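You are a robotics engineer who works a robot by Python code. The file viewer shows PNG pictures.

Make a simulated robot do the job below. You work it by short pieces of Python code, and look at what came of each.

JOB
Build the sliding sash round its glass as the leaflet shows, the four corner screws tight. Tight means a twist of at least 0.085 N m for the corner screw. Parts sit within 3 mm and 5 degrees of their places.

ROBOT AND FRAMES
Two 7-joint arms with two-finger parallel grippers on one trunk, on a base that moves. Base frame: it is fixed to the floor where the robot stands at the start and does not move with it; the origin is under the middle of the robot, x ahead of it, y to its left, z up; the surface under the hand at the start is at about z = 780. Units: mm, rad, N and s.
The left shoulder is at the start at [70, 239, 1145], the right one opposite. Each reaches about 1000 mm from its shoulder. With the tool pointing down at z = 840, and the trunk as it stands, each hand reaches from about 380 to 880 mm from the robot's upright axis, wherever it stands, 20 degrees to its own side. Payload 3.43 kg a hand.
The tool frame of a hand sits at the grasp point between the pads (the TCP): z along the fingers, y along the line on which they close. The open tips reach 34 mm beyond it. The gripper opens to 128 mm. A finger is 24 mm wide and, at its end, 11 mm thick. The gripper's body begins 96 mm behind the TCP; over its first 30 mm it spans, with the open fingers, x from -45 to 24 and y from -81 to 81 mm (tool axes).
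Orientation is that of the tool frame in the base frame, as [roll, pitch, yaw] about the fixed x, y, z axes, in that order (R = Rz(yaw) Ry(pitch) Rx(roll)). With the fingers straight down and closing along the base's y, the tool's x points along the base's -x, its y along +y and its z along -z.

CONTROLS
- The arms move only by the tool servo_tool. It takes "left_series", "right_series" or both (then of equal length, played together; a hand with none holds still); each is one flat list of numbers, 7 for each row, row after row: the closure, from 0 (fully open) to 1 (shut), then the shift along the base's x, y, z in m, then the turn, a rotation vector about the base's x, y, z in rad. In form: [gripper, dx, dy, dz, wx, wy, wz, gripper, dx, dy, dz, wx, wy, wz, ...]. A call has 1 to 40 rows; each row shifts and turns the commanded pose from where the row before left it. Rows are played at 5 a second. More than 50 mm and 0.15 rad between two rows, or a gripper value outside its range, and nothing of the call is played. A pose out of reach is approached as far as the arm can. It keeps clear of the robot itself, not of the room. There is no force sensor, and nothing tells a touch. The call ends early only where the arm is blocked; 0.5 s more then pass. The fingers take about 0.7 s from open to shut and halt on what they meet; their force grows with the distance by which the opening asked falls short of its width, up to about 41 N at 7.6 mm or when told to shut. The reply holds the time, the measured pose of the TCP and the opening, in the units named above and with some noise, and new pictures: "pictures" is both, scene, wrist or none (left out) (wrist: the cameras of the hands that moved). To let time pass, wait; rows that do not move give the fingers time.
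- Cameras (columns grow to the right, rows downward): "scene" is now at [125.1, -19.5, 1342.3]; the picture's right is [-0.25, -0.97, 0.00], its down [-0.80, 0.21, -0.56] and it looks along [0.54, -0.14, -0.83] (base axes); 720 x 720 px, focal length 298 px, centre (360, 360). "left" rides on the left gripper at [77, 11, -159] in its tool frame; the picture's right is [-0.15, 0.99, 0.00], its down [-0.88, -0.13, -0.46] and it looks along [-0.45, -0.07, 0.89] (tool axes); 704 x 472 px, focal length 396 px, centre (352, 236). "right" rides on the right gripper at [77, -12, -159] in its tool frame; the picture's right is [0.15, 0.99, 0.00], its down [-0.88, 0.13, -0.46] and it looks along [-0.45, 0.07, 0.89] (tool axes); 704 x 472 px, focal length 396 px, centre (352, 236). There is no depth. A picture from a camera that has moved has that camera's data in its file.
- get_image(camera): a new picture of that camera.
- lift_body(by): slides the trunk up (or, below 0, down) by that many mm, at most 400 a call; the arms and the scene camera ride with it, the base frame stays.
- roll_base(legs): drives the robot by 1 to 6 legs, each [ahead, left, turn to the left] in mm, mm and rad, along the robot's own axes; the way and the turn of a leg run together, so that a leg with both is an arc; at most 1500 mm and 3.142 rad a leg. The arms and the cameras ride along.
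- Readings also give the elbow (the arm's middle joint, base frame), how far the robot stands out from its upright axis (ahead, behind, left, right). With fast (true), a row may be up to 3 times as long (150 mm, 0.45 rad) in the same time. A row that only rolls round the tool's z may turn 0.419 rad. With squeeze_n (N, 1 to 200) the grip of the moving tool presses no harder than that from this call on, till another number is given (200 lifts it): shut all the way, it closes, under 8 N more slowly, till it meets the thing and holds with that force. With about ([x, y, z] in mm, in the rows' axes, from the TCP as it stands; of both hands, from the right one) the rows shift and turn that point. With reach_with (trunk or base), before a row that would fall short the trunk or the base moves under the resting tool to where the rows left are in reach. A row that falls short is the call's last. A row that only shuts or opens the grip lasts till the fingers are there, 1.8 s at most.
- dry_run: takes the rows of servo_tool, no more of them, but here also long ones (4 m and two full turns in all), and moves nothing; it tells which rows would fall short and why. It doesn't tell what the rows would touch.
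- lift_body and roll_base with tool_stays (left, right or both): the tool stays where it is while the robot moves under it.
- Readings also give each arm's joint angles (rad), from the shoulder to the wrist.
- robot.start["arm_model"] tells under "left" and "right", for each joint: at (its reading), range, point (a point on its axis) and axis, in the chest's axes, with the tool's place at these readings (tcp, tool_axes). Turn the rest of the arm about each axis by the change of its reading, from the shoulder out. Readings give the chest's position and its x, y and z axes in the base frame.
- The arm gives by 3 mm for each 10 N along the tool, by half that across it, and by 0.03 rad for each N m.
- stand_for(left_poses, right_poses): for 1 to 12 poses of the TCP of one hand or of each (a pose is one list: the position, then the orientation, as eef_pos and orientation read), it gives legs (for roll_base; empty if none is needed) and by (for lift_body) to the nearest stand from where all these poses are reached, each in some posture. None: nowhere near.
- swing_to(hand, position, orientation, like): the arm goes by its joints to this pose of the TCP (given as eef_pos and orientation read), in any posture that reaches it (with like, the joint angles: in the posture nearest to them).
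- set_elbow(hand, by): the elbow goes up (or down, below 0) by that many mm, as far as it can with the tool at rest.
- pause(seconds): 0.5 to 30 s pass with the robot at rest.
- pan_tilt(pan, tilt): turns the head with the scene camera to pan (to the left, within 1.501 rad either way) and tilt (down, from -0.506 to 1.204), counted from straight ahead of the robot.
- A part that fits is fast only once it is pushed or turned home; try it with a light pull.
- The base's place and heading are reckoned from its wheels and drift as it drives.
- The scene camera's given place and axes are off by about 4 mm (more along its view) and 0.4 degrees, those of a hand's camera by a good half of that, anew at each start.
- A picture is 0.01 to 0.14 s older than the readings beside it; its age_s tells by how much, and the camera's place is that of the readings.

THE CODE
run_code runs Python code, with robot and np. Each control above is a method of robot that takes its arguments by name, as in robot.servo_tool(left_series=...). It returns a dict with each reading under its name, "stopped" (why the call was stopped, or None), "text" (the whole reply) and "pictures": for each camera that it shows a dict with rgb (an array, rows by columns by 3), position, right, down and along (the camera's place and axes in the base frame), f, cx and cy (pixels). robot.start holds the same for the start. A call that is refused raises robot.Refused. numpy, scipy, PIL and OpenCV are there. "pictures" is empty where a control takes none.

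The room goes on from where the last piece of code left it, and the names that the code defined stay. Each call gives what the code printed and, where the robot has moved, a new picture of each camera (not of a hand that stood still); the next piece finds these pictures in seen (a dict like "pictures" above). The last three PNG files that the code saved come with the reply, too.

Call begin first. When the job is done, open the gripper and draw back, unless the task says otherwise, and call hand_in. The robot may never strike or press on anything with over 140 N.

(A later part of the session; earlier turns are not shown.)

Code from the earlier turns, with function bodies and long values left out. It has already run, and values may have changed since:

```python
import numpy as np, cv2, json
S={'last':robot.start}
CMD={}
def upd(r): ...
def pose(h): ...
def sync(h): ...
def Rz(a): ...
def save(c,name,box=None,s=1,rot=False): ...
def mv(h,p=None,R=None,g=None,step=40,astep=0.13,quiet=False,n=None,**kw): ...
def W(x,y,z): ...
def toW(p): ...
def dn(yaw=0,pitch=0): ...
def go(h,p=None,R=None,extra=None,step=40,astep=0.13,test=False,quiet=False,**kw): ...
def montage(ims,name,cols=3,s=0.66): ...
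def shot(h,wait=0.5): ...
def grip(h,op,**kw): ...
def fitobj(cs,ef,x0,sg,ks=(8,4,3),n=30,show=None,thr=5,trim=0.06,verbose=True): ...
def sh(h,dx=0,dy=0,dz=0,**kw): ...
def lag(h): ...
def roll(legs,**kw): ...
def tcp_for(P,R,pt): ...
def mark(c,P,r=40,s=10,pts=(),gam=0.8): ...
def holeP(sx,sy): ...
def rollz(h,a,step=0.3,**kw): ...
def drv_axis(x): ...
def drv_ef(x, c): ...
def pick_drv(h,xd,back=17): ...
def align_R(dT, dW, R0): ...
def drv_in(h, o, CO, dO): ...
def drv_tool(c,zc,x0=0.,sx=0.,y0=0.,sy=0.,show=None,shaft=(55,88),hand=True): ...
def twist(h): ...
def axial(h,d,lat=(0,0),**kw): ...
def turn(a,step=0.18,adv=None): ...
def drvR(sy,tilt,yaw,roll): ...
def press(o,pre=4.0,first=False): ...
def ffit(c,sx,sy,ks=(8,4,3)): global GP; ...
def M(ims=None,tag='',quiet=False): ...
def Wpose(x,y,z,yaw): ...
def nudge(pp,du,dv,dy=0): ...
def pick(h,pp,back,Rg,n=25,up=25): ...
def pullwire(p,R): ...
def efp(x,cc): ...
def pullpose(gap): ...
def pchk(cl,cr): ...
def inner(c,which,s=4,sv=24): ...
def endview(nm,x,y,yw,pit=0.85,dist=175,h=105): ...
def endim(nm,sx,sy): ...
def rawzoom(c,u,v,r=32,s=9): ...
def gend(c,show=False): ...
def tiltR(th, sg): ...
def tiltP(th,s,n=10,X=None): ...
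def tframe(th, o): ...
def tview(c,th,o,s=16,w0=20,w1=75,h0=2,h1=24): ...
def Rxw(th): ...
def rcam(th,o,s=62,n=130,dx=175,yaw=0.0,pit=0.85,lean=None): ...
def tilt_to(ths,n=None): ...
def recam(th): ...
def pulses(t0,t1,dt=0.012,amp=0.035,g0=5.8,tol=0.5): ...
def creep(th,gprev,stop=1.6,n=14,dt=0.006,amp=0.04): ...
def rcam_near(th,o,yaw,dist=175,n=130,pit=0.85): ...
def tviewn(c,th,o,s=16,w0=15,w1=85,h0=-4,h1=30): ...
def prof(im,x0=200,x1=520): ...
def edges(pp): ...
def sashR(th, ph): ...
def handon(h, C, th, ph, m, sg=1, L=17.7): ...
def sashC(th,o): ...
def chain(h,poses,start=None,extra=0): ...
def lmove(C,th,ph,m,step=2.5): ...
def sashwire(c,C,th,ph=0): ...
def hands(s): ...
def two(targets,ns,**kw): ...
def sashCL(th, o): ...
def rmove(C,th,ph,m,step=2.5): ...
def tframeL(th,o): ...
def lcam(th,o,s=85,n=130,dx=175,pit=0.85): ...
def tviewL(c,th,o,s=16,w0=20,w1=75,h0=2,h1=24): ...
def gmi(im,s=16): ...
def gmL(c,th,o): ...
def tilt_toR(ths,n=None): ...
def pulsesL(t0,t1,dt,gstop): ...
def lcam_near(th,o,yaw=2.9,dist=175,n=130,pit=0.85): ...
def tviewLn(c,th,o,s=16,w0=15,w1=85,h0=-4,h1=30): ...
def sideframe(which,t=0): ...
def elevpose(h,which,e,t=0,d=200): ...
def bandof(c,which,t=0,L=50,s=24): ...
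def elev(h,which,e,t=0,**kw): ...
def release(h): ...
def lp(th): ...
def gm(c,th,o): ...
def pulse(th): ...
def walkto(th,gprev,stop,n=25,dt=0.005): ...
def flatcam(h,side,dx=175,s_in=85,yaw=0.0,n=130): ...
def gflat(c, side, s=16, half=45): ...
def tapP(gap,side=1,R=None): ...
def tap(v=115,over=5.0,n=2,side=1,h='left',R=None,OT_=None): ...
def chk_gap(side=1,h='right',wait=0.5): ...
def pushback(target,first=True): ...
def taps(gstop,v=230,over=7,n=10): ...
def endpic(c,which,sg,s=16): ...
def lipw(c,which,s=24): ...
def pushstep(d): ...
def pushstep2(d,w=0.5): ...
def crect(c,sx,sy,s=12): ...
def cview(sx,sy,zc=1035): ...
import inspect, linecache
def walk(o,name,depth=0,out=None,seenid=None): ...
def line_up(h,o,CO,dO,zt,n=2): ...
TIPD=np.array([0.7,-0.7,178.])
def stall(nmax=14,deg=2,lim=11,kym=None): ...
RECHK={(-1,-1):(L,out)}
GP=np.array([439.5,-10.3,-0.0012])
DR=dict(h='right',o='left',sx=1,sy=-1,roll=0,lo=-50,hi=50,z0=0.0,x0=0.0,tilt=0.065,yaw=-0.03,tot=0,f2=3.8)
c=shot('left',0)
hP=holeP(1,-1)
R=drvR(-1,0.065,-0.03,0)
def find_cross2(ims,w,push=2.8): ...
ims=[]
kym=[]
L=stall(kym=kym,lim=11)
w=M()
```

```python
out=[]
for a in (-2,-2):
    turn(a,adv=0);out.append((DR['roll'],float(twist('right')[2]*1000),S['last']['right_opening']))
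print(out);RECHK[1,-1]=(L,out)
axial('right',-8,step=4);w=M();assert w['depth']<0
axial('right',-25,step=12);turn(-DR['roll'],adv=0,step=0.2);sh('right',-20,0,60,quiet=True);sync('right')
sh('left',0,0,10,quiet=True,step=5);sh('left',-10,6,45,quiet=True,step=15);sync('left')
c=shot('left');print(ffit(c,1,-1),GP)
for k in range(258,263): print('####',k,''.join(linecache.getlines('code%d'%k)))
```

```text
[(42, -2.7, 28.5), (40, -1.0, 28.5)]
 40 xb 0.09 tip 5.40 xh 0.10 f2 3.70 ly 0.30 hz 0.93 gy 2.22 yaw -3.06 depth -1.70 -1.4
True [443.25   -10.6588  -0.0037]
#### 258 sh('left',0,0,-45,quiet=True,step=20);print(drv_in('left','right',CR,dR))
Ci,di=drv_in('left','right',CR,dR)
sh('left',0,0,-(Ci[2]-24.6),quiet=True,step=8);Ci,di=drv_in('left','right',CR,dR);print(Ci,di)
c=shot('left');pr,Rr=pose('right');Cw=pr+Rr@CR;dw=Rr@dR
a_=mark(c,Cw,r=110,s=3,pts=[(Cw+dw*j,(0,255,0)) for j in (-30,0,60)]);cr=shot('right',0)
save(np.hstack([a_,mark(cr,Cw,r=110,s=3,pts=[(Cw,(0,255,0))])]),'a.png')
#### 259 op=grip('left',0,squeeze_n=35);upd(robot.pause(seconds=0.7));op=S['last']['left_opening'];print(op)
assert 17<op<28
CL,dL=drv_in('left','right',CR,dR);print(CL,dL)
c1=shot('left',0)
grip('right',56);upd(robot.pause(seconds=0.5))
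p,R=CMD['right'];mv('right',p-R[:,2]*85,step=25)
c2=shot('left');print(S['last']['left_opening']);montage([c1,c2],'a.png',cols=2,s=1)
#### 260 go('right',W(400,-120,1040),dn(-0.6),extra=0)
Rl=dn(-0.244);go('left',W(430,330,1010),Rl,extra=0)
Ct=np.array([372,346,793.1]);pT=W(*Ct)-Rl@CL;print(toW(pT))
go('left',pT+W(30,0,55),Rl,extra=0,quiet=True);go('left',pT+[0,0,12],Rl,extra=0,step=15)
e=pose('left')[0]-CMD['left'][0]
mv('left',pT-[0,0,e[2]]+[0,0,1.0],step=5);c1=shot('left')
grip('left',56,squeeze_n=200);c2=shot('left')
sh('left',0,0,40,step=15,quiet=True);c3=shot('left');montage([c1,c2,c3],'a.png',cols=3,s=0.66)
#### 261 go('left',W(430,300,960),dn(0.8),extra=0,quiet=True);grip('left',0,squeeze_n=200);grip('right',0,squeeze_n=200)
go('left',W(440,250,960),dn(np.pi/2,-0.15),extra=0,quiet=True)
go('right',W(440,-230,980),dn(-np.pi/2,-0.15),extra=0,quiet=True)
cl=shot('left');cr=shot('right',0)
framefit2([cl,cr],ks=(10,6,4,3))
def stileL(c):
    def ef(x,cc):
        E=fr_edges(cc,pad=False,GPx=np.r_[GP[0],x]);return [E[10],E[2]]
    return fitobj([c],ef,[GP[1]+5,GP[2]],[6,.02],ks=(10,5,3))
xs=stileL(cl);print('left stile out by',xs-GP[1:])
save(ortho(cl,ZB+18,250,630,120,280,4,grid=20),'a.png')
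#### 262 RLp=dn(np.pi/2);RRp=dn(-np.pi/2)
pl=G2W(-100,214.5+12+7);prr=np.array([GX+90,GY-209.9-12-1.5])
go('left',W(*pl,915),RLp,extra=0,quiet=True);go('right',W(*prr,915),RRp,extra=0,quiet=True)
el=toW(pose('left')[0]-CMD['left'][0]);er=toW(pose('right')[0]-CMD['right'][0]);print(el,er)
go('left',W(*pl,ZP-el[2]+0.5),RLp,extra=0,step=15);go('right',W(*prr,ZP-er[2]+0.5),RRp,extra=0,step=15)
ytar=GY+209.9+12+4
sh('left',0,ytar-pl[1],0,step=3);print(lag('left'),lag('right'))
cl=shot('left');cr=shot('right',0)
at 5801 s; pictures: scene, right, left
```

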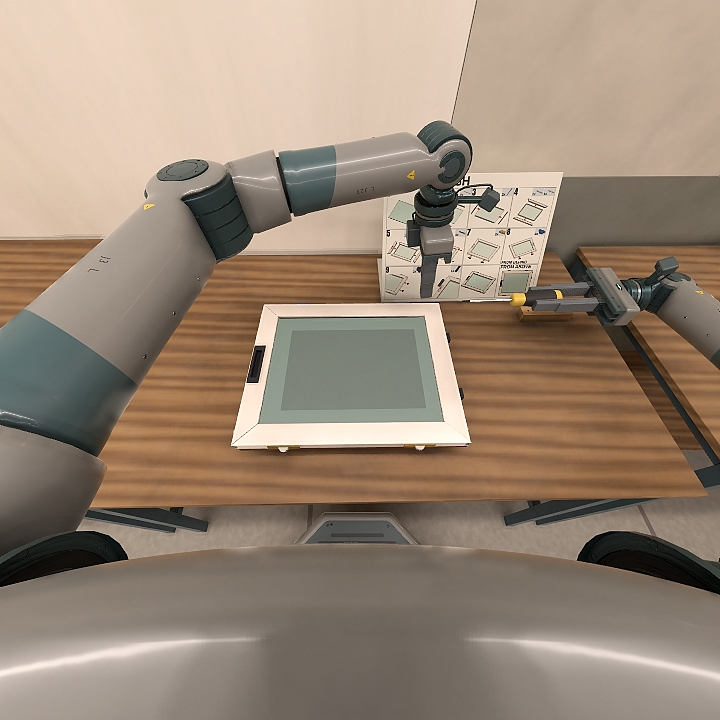

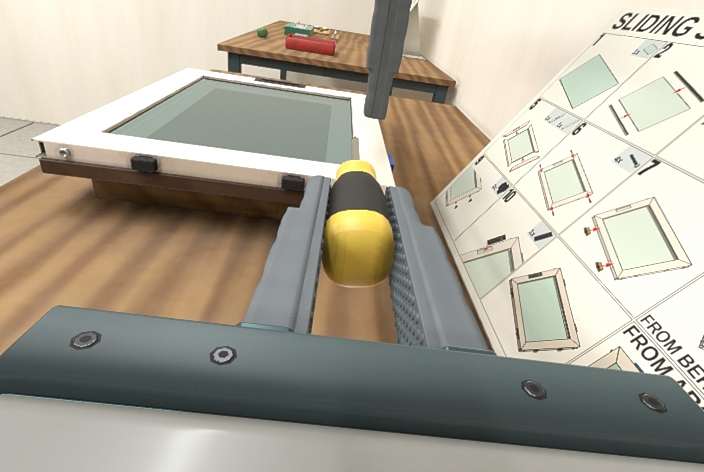

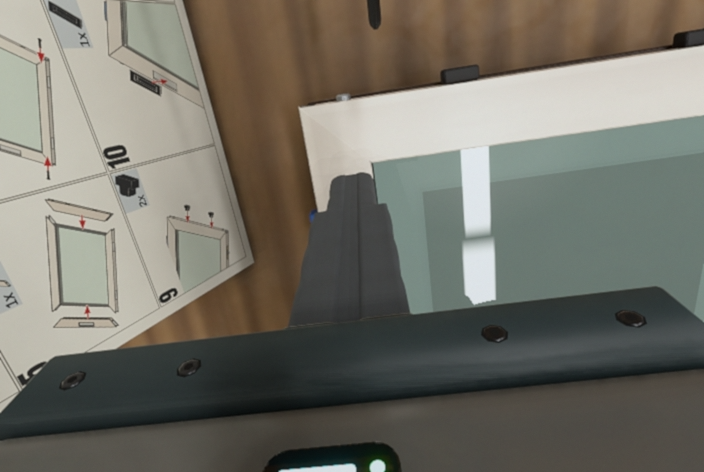

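```python
GP=np.array([441.6,-10.4,-0.0035])
go('left',W(480,-60,1000),dn(np.pi/2),extra=0,quiet=True)
go('left',W(420,180,1100),dn(np.pi/2),extra=0,quiet=True);grip('left',56,squeeze_n=200)
R=drvR(-1,0.065,0,0)
go('right',tcp_for([440,-240,990],R,TIPD),R,extra=0,quiet=True)
CR=np.array([0.2,-0.3,73.5]);dR=(TIPD-CR)/np.linalg.norm(TIPD-CR)
RR=dn(-np.pi/2,0.068-np.pi/2)
go('right',tcp_for([400,20,985],RR,CR),RR,extra=0)
RR=RR@Rz(np.pi/2);go('right',tcp_for([400,20,985],RR,CR),RR,extra=0)
CLt=np.array([-17.5,0,24.6]);RL=dn(np.pi/2)
pr,Rr=pose('right');Cw=pr+Rr@CR
go('left',Cw-RL@CLt+[0,0,70],RL,extra=0)
print(drv_in('left','right',CR,dR))
c=shot('left');pr,Rr=pose('right');Cw=pr+Rr@CR;dw=Rr@dR
save(mark(c,Cw,r=130,s=3.5,pts=[(Cw+dw*j,(0,255,0)) for j in (-100,-70,-30,0,60,104.5)]),'a.png')
```

```text
right W [402.7 -54.6 990.5] err [ 2.4 -1.2  0.7] [ 0.007 -0.001 -0.005] q [ 0.89  0.97 -1.25  2.24 -0.68  0.39 -1.34] t 5810.6
right W [402.9 -55.9 989.3] err [ 3.1 -2.5 -0.4] [ 0.001 -0.    -0.002] q [ 1.19  0.99 -1.62  2.24 -0.13  0.31 -0.31] t 5813.8
left W [ 403.5    0.5 1080.4] err [0.3 0.6 1.1] [ 0.003 -0.     0.006] q [ 1.82  0.34 -1.41  2.09 -1.25  1.66  0.24] t 5815.3
(array([-16.5136,   0.3127,  95.5862]), array([-0.9977, -0.0127,  0.0663]))
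at 5816 s; pictures: scene, right, left, a.png
```

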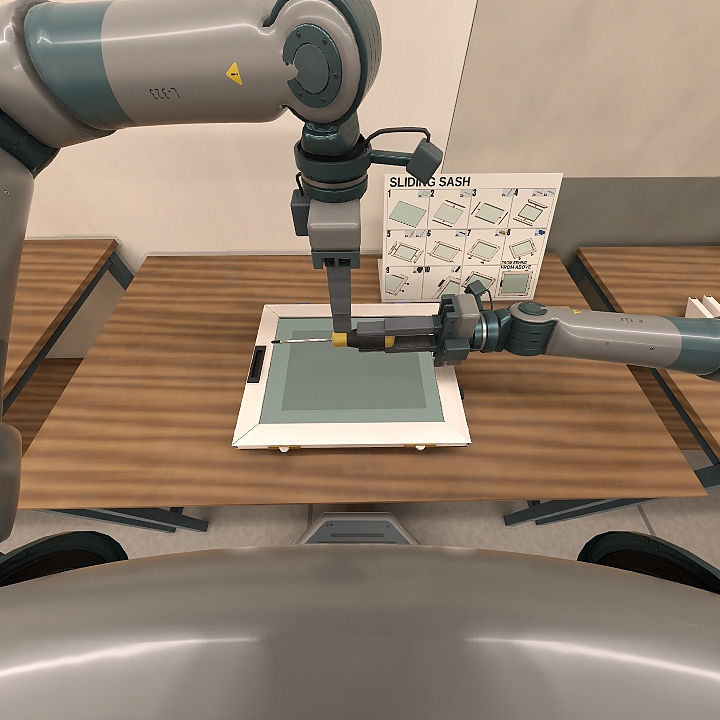

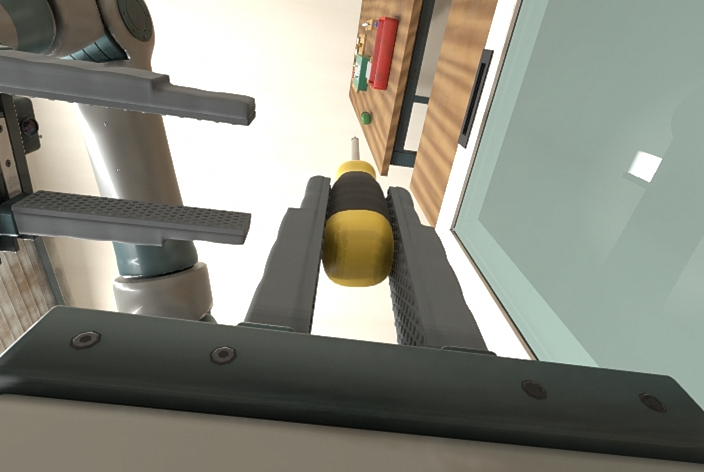

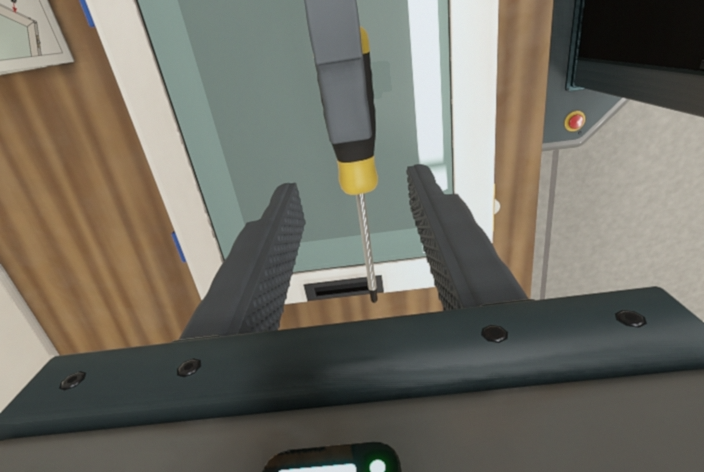

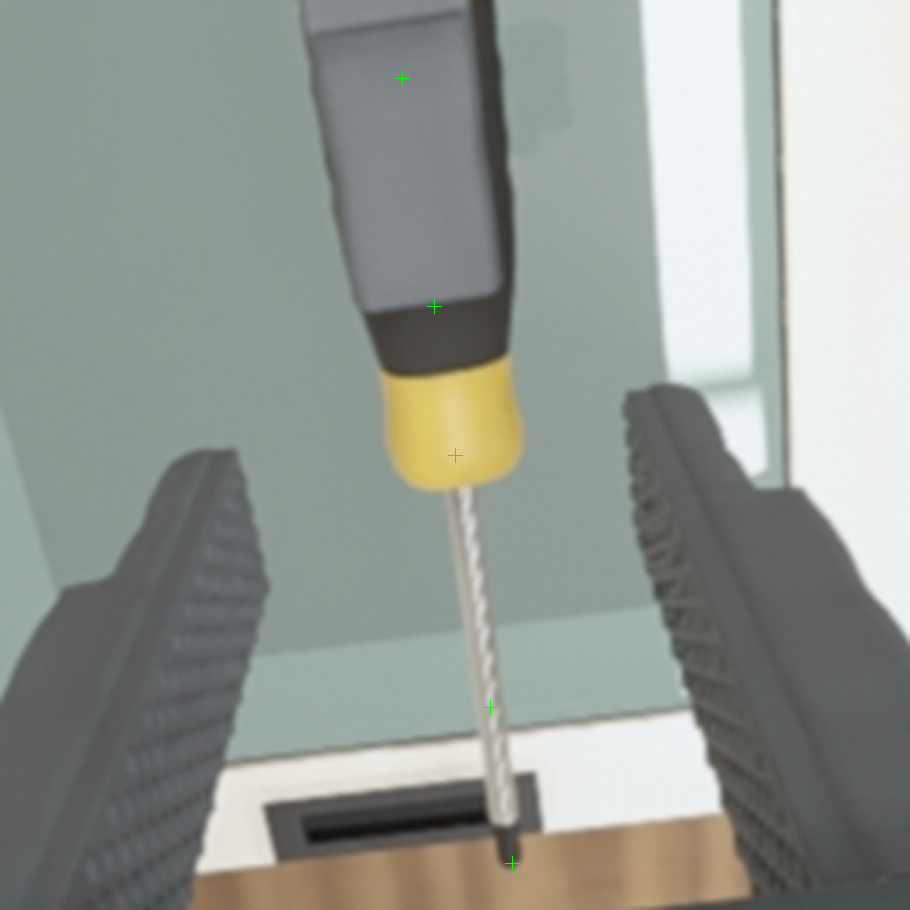

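```python
sh('left',0,-2,-45,quiet=True,step=20)
Ci,di=drv_in('left','right',CR,dR)
sh('left',0,0,-(Ci[2]-24.6),quiet=True,step=8);Ci,di=drv_in('left','right',CR,dR);print(Ci,di)
assert abs(Ci[1])<2 and -22<Ci[0]<-15 and 22<Ci[2]<27
op=grip('left',0,squeeze_n=35);upd(robot.pause(seconds=0.7));op=S['last']['left_opening'];print(op,lag('left'),lag('right'))
assert 22<op<30
CL,dL=drv_in('left','right',CR,dR);CL[1]=0;print(CL,dL)
c1=shot('left',0)
grip('right',56,squeeze_n=200);upd(robot.pause(seconds=0.5))
p,R=CMD['right'];mv('right',p-R[:,2]*90,step=25)
c2=shot('left');print(S['last']['left_opening']);montage([c1,c2],'a.png',cols=2,s=1)
```

```text
[-20.5944   0.6867  25.0574] [-0.9978 -0.0126  0.0643]
28.1 [ 0.2 -1.   0.6] [ 3.9 -3.   0.3]
[-19.8992   0.      24.7594] [-0.9974 -0.022   0.0693]
right at [ 359.6 -229.6  996.3] err [ 1.  -2.2  0.5] [ 0.    -0.006 -0.001] open 56.3 t 5823.2
28.1
at 5824 s; pictures: scene, right, left, a.png
```

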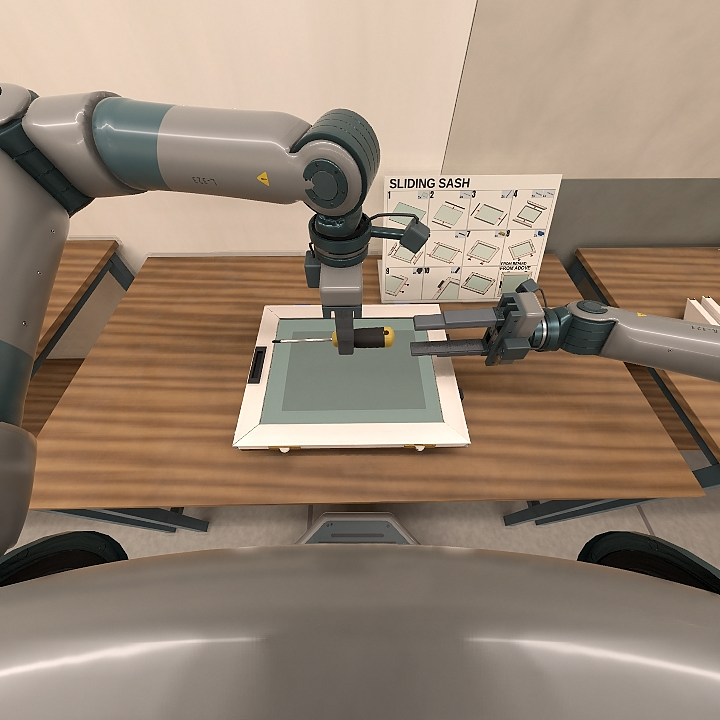

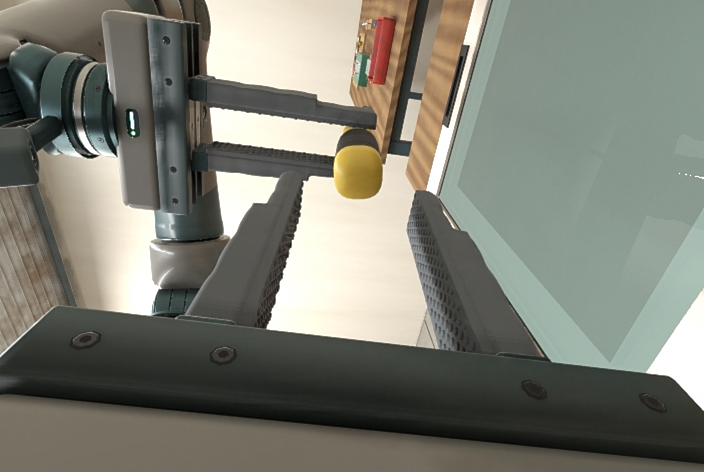

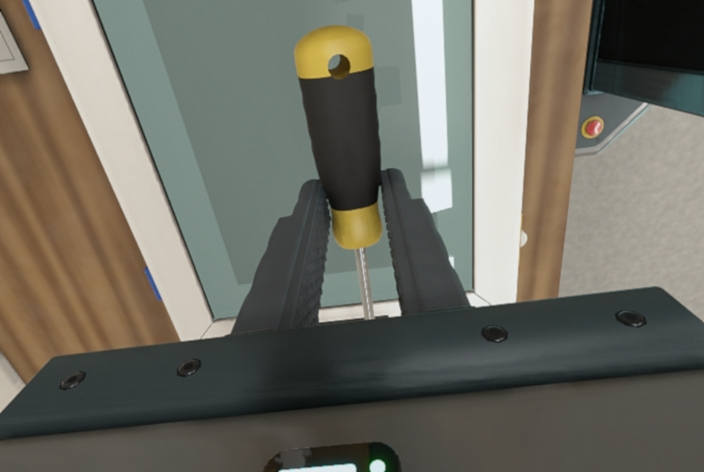

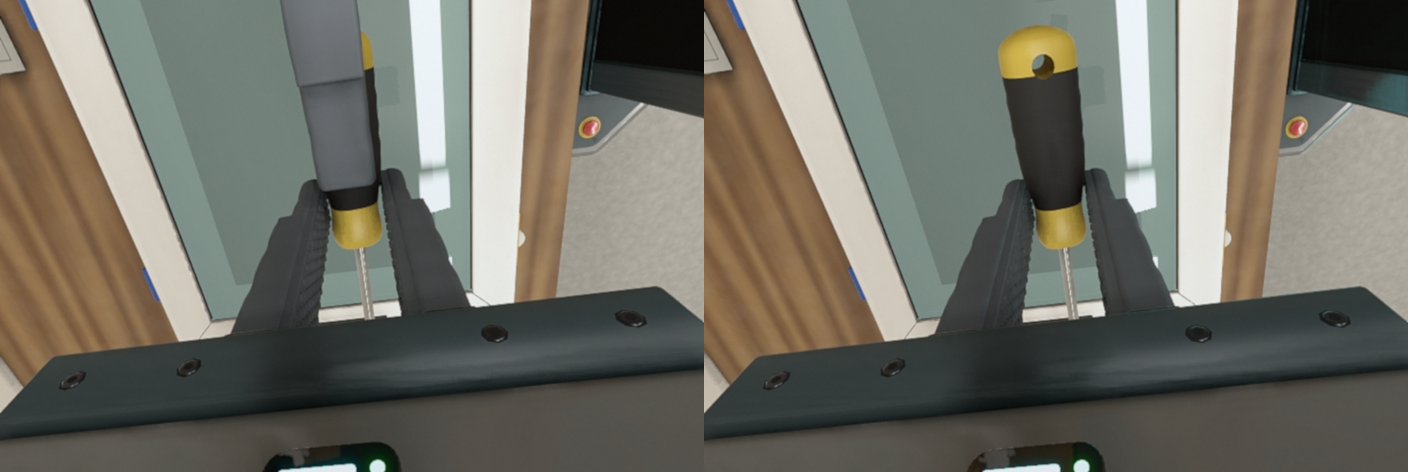

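```python
p,R=CMD['right'];go('right',W(410,-200,1010),R@Rz(-np.pi/2),extra=0,quiet=True)
go('right',W(430,-220,1030),dn(-np.pi/2,-0.3),extra=0,quiet=True)
go('right',W(430,-220,1030),dn(-0.6),extra=0)
sync('left')
Rl=dn(-0.244+0.0);go('left',W(430,300,1000),Rl,extra=0)
Ct=np.array([385,325,793.1]);pT=W(*Ct)-Rl@CL;print(toW(pT))
go('left',pT+W(20,0,55),Rl,extra=0,quiet=True);go('left',pT+[0,0,12],Rl,extra=0,step=15)
e=pose('left')[0]-CMD['left'][0]
mv('left',pT-[0,0,e[2]]+[0,0,0.7],step=5);c1=shot('left')
grip('left',56,squeeze_n=200);c2=shot('left')
sh('left',0,0,40,step=15,quiet=True);c3=shot('left');montage([c1,c2,c3],'a.png',cols=3,s=0.66)
xd=fitobj([c2,c3],drv_ef,[385,325,793.1,-0.244,-0.065,2.7,16.8],[0.01,4,.01,.03,.0001,.5,1],ks=(8,4,3))
C,d=drv_axis(xd);save(mark(c3,C+d*20,r=130,s=3.5,pts=[(C+d*j,(0,255,0)) for j in (-100,-70,-30,0,60,104.5)]),'b.png')
```

```text
right W [ 431.7 -221.2 1030.5] err [ 1.7 -1.2  0.5] [0.008 0.007 0.005] q [ 1.69  0.81 -1.46  2.23 -1.38  1.67 -1.13] t 5831.2
left W [ 428.8  300.5 1001.1] err [-1.2  0.5  1.1] [ 0.004  0.004 -0.005] q [ 1.53  1.11 -1.35  2.26 -1.47  1.73 -2.22] t 5835.4
[365.6902 329.8074 817.8594]
left W [364.2 329.6 829.6] err [-1.5 -0.2 -0.3] [ 0.004  0.004 -0.005] q [ 1.18  1.26 -1.52  2.38 -1.88  1.44 -2.24] t 5838.1
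left at [429.2 241.8 819.6] err [0.  0.4 0.8] [ 0.002  0.006 -0.005] open 28.0 t 5839.2
fit [385.     326.4616 793.1     -0.2549  -0.065    0.0958  15.9649] +- [0.01  0.044 0.01  0.001 0.    0.062 0.036] res 0.49 [(0, 0, 18), (0, 1, 18), (0, 2, 30), (0, 3, 30), (1, 0, 30), (1, 1, 30), (1, 2, 30), (1, 3, 30)]
at 5842 s; pictures: scene, right, left, a.png, b.png
```

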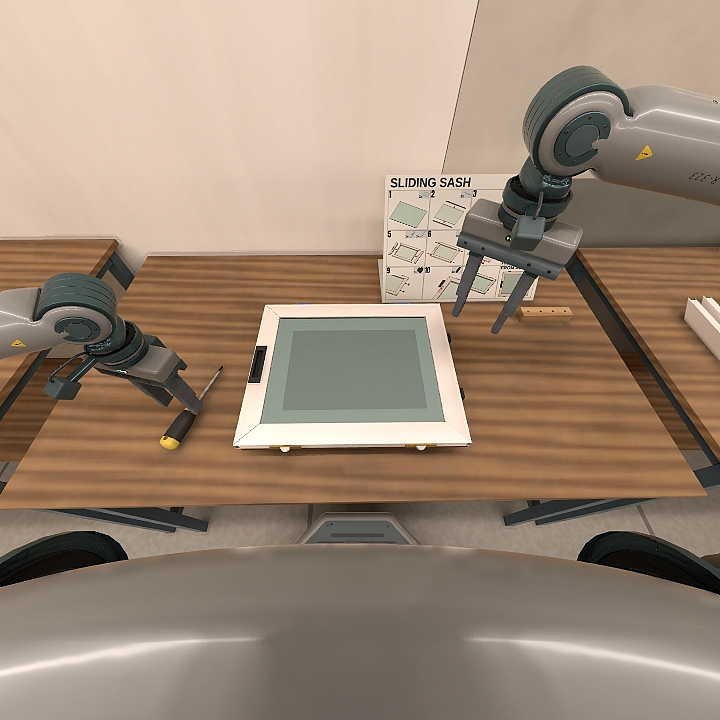

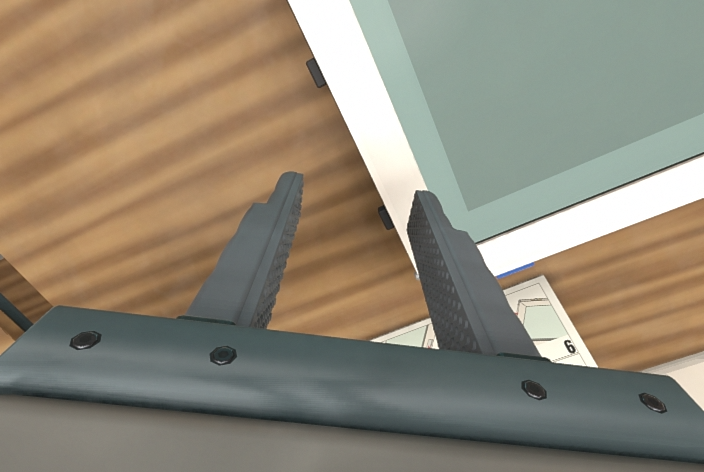

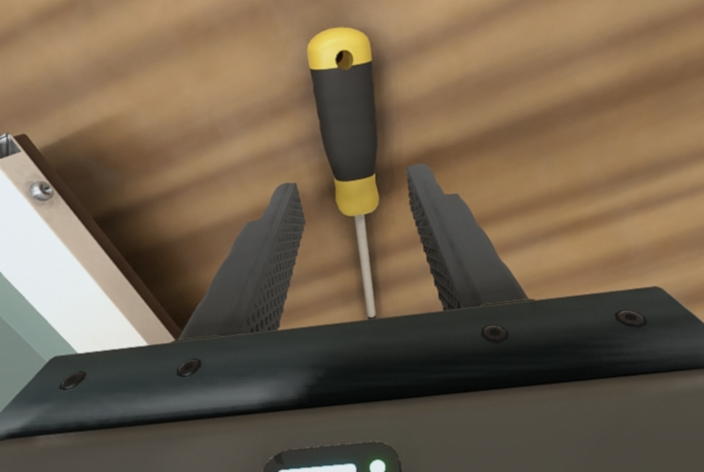

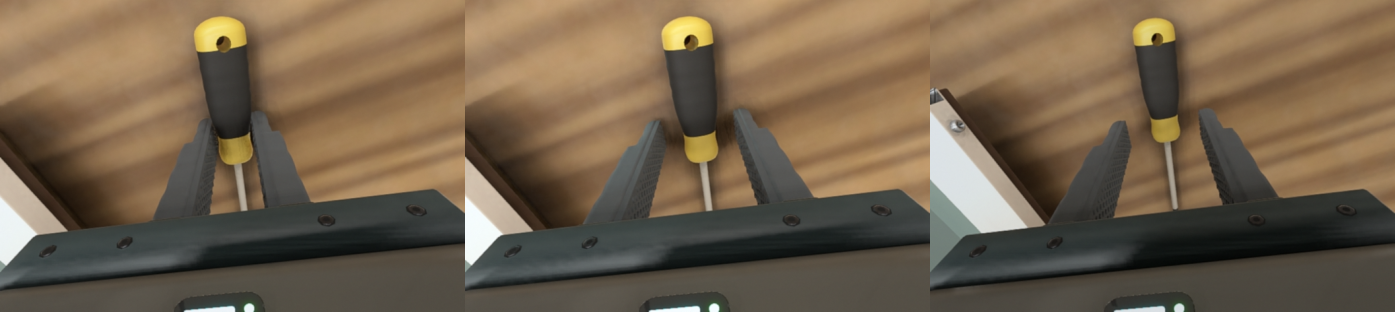

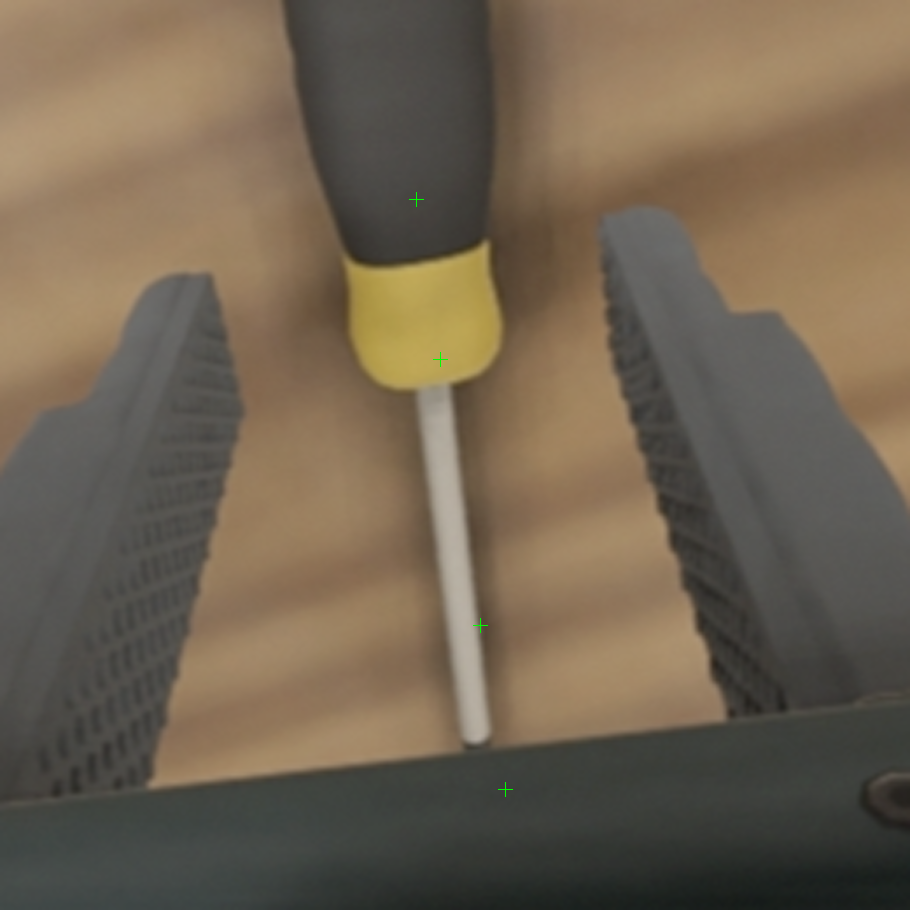

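```python
xd=fitobj([c2,c3],drv_ef,[385,324.8,793.1,-0.27,-0.065,2.7,16.3],[0.01,2,.01,.02,.0001,.1,1],ks=(3,3,2))
go('left',W(420,340,980),dn(-0.244),extra=0,quiet=True)
go('left',W(400,400,1020),dn(np.pi/2),extra=0,quiet=True)
go('left',W(380,580,1040),dn(np.pi/2),extra=0);print(toW(S['last']['left_elbow']))
go('right',W(420,100,980),dn(xd[3]),extra=0,quiet=True)
go('right',W(380,325,900),dn(xd[3]),extra=0);c=shot('right');print(toW(S['last']['right_elbow']))
xd2=fitobj([c],drv_ef,xd,[0.01,3,.01,.02,.0001,.1,1],ks=(5,3,2))
C,d=drv_axis(xd2);save(mark(c,C+d*10,r=130,s=3.5,pts=[(C+d*j,(0,255,0)) for j in (-100,-70,-30,0,60,104.5)]),'b.png')
print(go('right',W(329,360,817),dn(-0.244),extra=0,test=True))
```

```text
fit [385.     324.5159 793.1     -0.2813  -0.065    2.8736  15.9551] +- [0.01  0.035 0.01  0.001 0.    0.043 0.033] res 0.16 [(0, 0, 17), (0, 1, 17), (0, 2, 29), (0, 3, 30), (1, 0, 30), (1, 1, 30), (1, 2, 29), (1, 3, 30)]
left W [ 379.8  580.7 1041.1] err [-0.2  0.7  1.1] [-0.011  0.006 -0.002] q [ 1.48  1.62 -1.2   1.92 -1.46  1.83 -1.25] t 5849.3
[  57.4388  653.2619 1191.    ]
extra 0 right hand would fall short: row 6, 7 (row 6: joint 2 at its end (1 is at the shoulder); short by 13.0 mm and 0.0 rad; no clear posture reaches the last pose from here; it does with the base 71.0 mm ahead and 71.0 to the left; it does with the tool turned by [0.244, 0.07, 0.0] rad about the base axes; with reach_with the robot looks for a place from which the rows are in reach)
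Traceback (most recent call last):
  File "code517", line 7, in <module>
    go('right',W(380,325,900),dn(xd[3]),extra=0);c=shot('right');print(toW(S['last']['right_elbow']))
    ~~^^^^^^^^^^^^^^^^^^^^^^^^^^^^^^^^^^^^^^^^^^
  File "code15", line 34, in go
    raise RuntimeError('not in reach')
RuntimeError: not in reach
at 5852 s; pictures: scene, right, left
```

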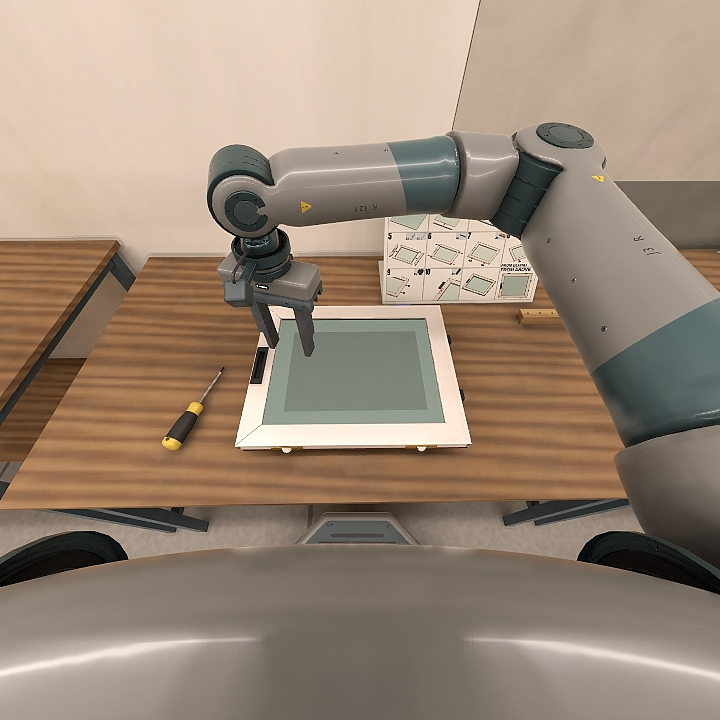

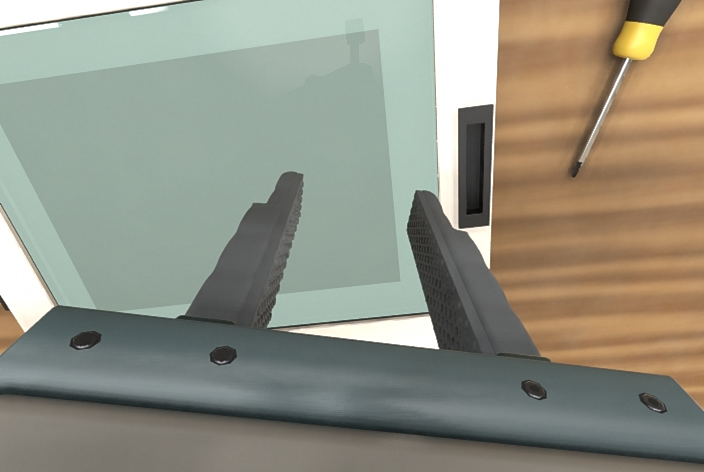

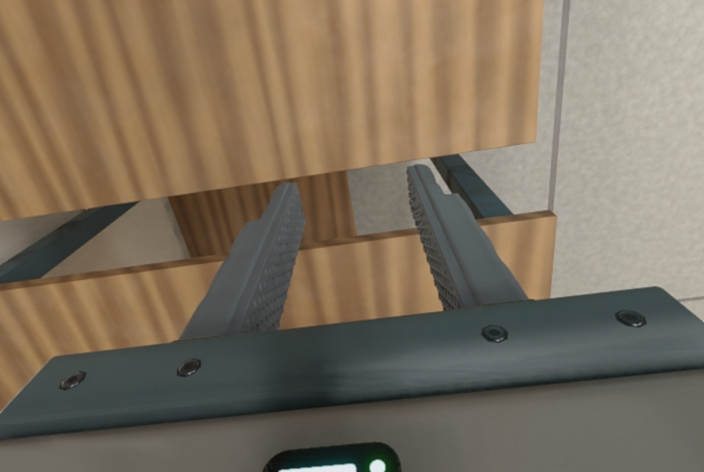

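```python
go('left',W(390,470,1040),dn(np.pi/2),extra=0,quiet=True)
go('right',W(420,40,1000),dn(xd[3]),extra=0,quiet=True)
r=roll([[0,120,0]]);print(r['stopped'])
go('right',W(420,200,980),dn(xd[3]),extra=0,quiet=True)
go('right',W(380,325,900),dn(xd[3]),extra=0);c=shot('right');print(toW(S['last']['right_elbow']),toW(pose('left')[0]))
xd2=fitobj([c],drv_ef,xd,[0.01,4,.01,.02,.0001,.1,1],ks=(8,4,3,2))
C,d=drv_axis(xd2);save(mark(c,C+d*10,r=130,s=3.5,pts=[(C+d*j,(0,255,0)) for j in (-100,-70,-30,0,60,104.5)]),'b.png')
print(go('right',W(329,360,817),dn(-0.244),extra=0,test=True))
```

```text
base [-31.4 106.4   0. ] -0.236
None
right W [380.3 330.2 899.1] err [ 0.3  5.2 -0.9] [-0.003 -0.002 -0.003] q [ 1.51 -0.24 -1.63  1.64 -1.64  1.53 -0.98] t 5859.7
[ 447.2687   -3.8694 1152.7   ] [ 391.0793  589.9883 1039.6   ]
fit [385.     326.9898 793.1     -0.2792  -0.065    2.8411  16.2111] +- [0.01  0.049 0.01  0.001 0.    0.056 0.057] res 0.08 [(0, 0, 30), (0, 1, 30), (0, 2, 29), (0, 3, 29)]
ok extra 0
True
at 5860 s; pictures: scene, right, left, b.png
```

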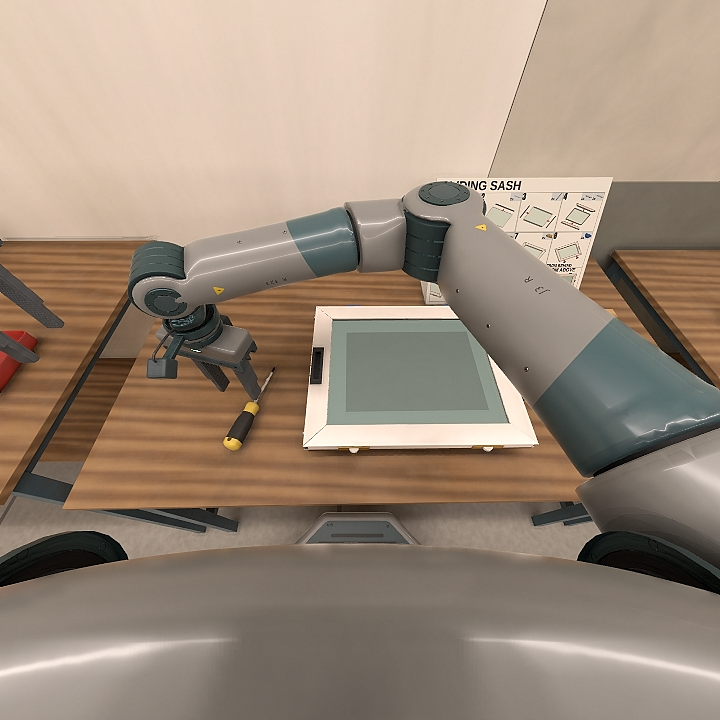

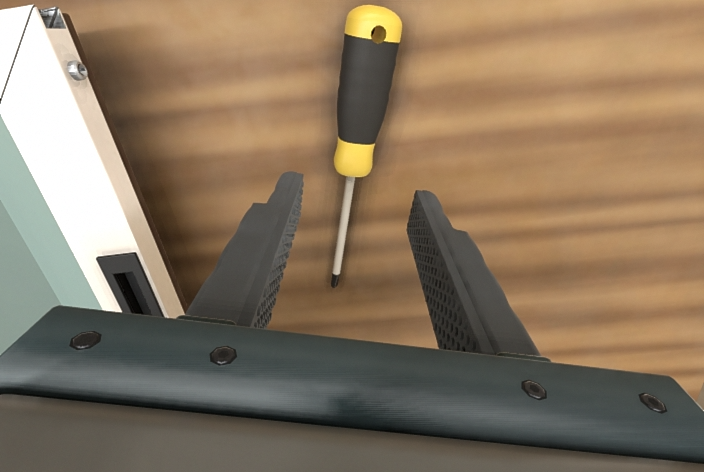

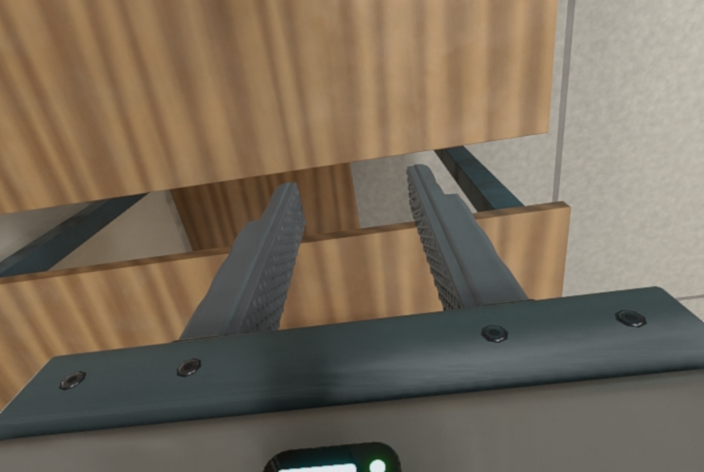

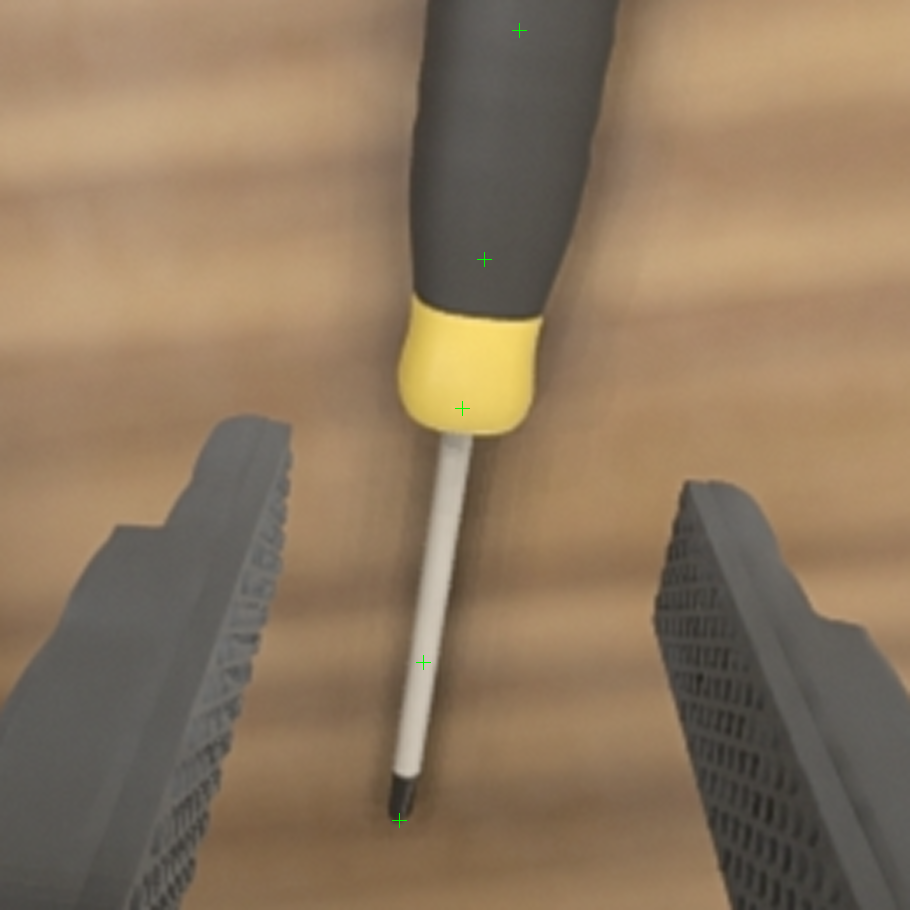

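```python
xd=xd2.copy()
c,R=pick_drv('right',xd);print(toW(S['last']['right_elbow']))
pr,Rr=pose('right');C_,d_=drv_axis(xd);CR2=Rr.T@(C_-pr);print(CR2);assert abs(CR2[1])<4
op=grip('right',0,squeeze_n=35);upd(robot.pause(seconds=0.6));op=S['last']['right_opening'];print(op);assert 22<op<30
pr,Rr=pose('right');CR2=Rr.T@(C_-pr);dR2=Rr.T@d_;print(CR2,dR2)
CR2[1]=0;dR2[1]=0
sh('right',0,0,40,step=15,quiet=True);sh('right',0,0,120,quiet=True)
RR=align_R(dR2/np.linalg.norm(dR2),W(0,-1,0),dn(-np.pi/2))
go('right',tcp_for([400,80,985],RR,CR2),RR,extra=0);c=shot('right')
pr,Rr=pose('right');Cw=pr+Rr@CR2;dw=Rr@dR2
a_=mark(c,Cw,r=200,s=2,pts=[(Cw+dw*j,(0,255,0)) for j in (-101,-70,-30,0,60,104.5)])
sync('left');grip('left',56,squeeze_n=200)
go('left',W(400,420,1030),dn(np.pi/2,-0.6),extra=0,quiet=True)
R0=align_R(np.array([0,0,1.]),dw,dn(np.pi/2,-np.pi/2))
go('left',Cw-dw*(73+140),R0,extra=0)
go('left',Cw-dw*(73+60),R0,extra=0,step=25)
ims=[];Ci,di=drv_in('left','right',CR2,dR2);print(Ci,di)
x=drv_tool(shot('left'),Ci[2],x0=Ci[0],sx=di[0],y0=Ci[1],sy=di[1],show=ims)
save(a_,'a.png');save(ims[0],'b.png')
```

```text
right W [370.3 334.2 817.2] err [-0.3  5.  -0.9] [-0.001 -0.003 -0.005] q [ 1.4  -0.26 -1.75  1.6  -1.74  1.44 -0.98] t 5863.3
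want [368.693  331.6655 794.2042]
[ 436.0706    1.7075 1105.3   ]
[-16.049   -2.6832  24.1467]
26.6
[-16.2553  -2.2011  23.6941] [-0.998   0.0022  0.0639]
right W [ 399.8  101.3 1006.6] err [-0.2  3.5 -1. ] [-0.004 -0.002 -0.002] q [ 1.7   0.26 -1.52  2.11 -1.4   1.64  0.28] t 5870.5
left W [400.  296.5 983.3] err [-0.4  0.  -0. ] [0.002 0.003 0.004] q [ 0.77  1.31 -1.23  2.11 -0.11  0.77 -1.95] t 5874.9
left W [399.5 215.9 985.1] err [-0.6 -0.5  1.5] [ 0.002  0.006 -0.   ] q [ 0.81  1.15 -1.26  2.2  -0.22  0.55 -1.84] t 5876.1
[ -1.5109  -1.0932 132.7898] [-0.0031 -0.0013  1.    ]
y at handle -1.28, at tip 0.79, slope 0.0119 [ 2.79 16.61]
at 5877 s; pictures: scene, right, left, a.png, b.png
```

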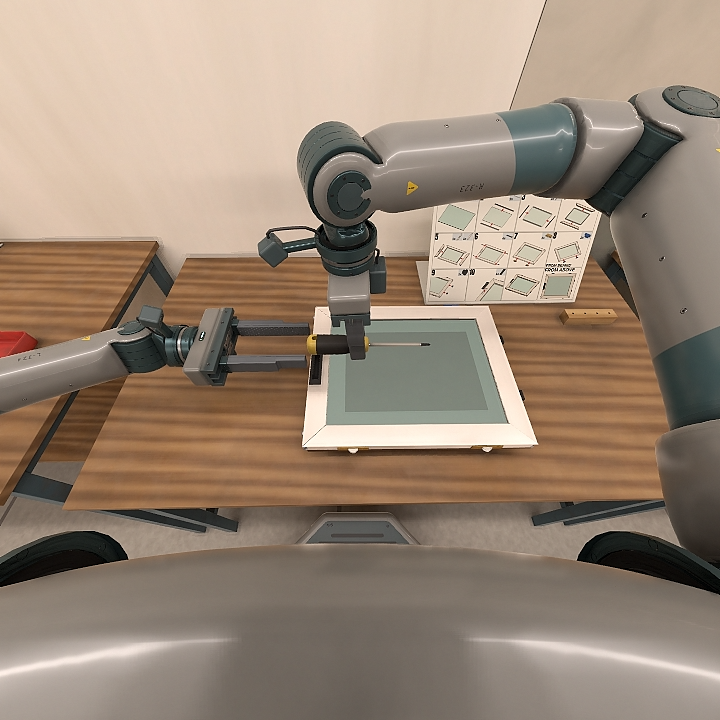

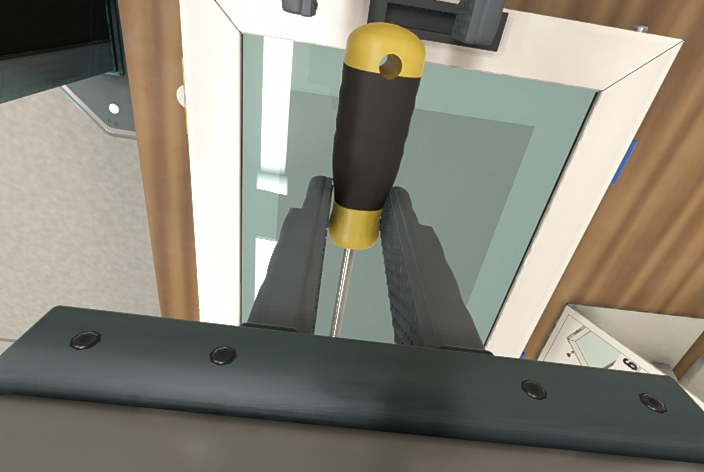

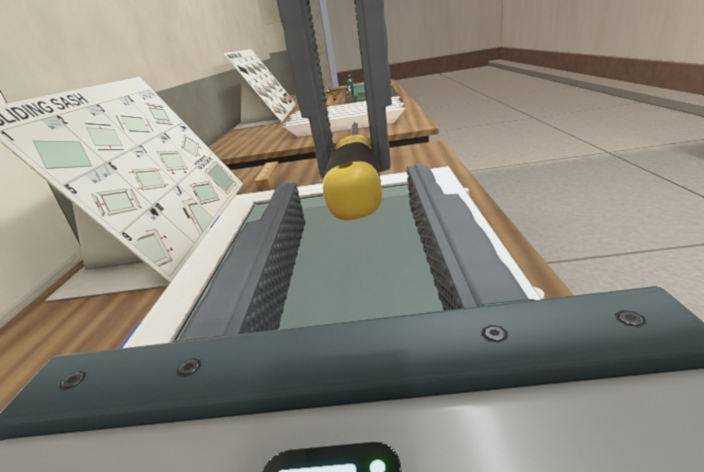

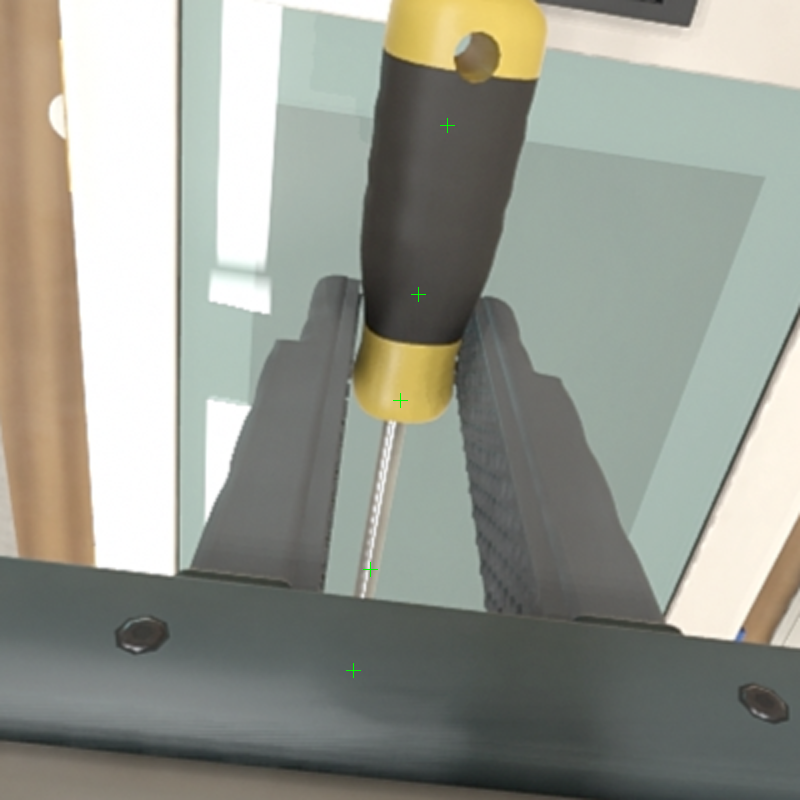

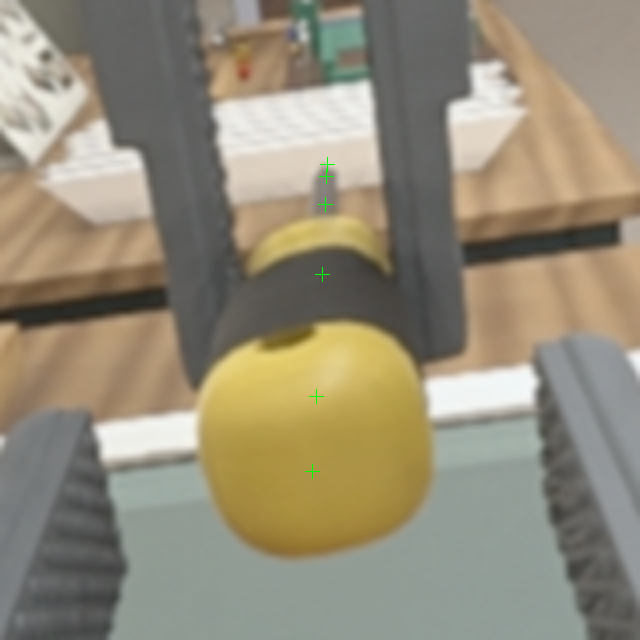

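```python
def upd_drv(h,o,Ci,di,x):
    ph,Rh=pose(h);po,Ro=pose(o)
    C=Ro.T@(ph+Rh@np.array([Ci[0],x[0],Ci[2]])-po);d=Ro.T@Rh@np.array([di[0],x[1],1.]);return C,d/np.linalg.norm(d)
CR2,dR2=upd_drv('left','right',Ci,di,x)
print(line_up('left','right',CR2,dR2,100,n=1))
print(line_up('left','right',CR2,dR2,74,n=2))
ims=[];c=shot('left');Ci,di=drv_in('left','right',CR2,dR2);x=drv_tool(c,Ci[2],x0=Ci[0],sx=di[0],y0=Ci[1],sy=di[1],show=ims)
CR2,dR2=upd_drv('left','right',Ci,di,x)
rollz('left',-np.pi/2,step=0.2)
print(line_up('left','right',CR2,dR2,74,n=1))
c=shot('left');Ci,di=drv_in('left','right',CR2,dR2);print(Ci,di);x2=drv_tool(c,Ci[2],x0=Ci[0],sx=di[0],y0=Ci[1],sy=di[1],show=ims,shaft=(100,101))
save(np.hstack(ims),'a.png')
```

```text
(array([-3.044 ,  1.3035, 99.5281]), array([-0.0067,  0.0079,  0.9999]))
(array([ 0.1997,  1.1403, 73.6153]), array([ 0.0031, -0.0019,  1.    ]))
y at handle 0.47, at tip -0.89, slope -0.0078 [ 3.13 16.8 ]
(array([-0.7926, -2.3381, 74.5785]), array([ 0.0002, -0.0029,  1.    ]))
[-0.6266 -2.1386 74.7273] [-0.0008 -0.0029  1.    ]
y at handle -1.65, at tip -1.16, slope 0.0028 [ 2.9  15.67]
at 5884 s; pictures: scene, left, a.png
```

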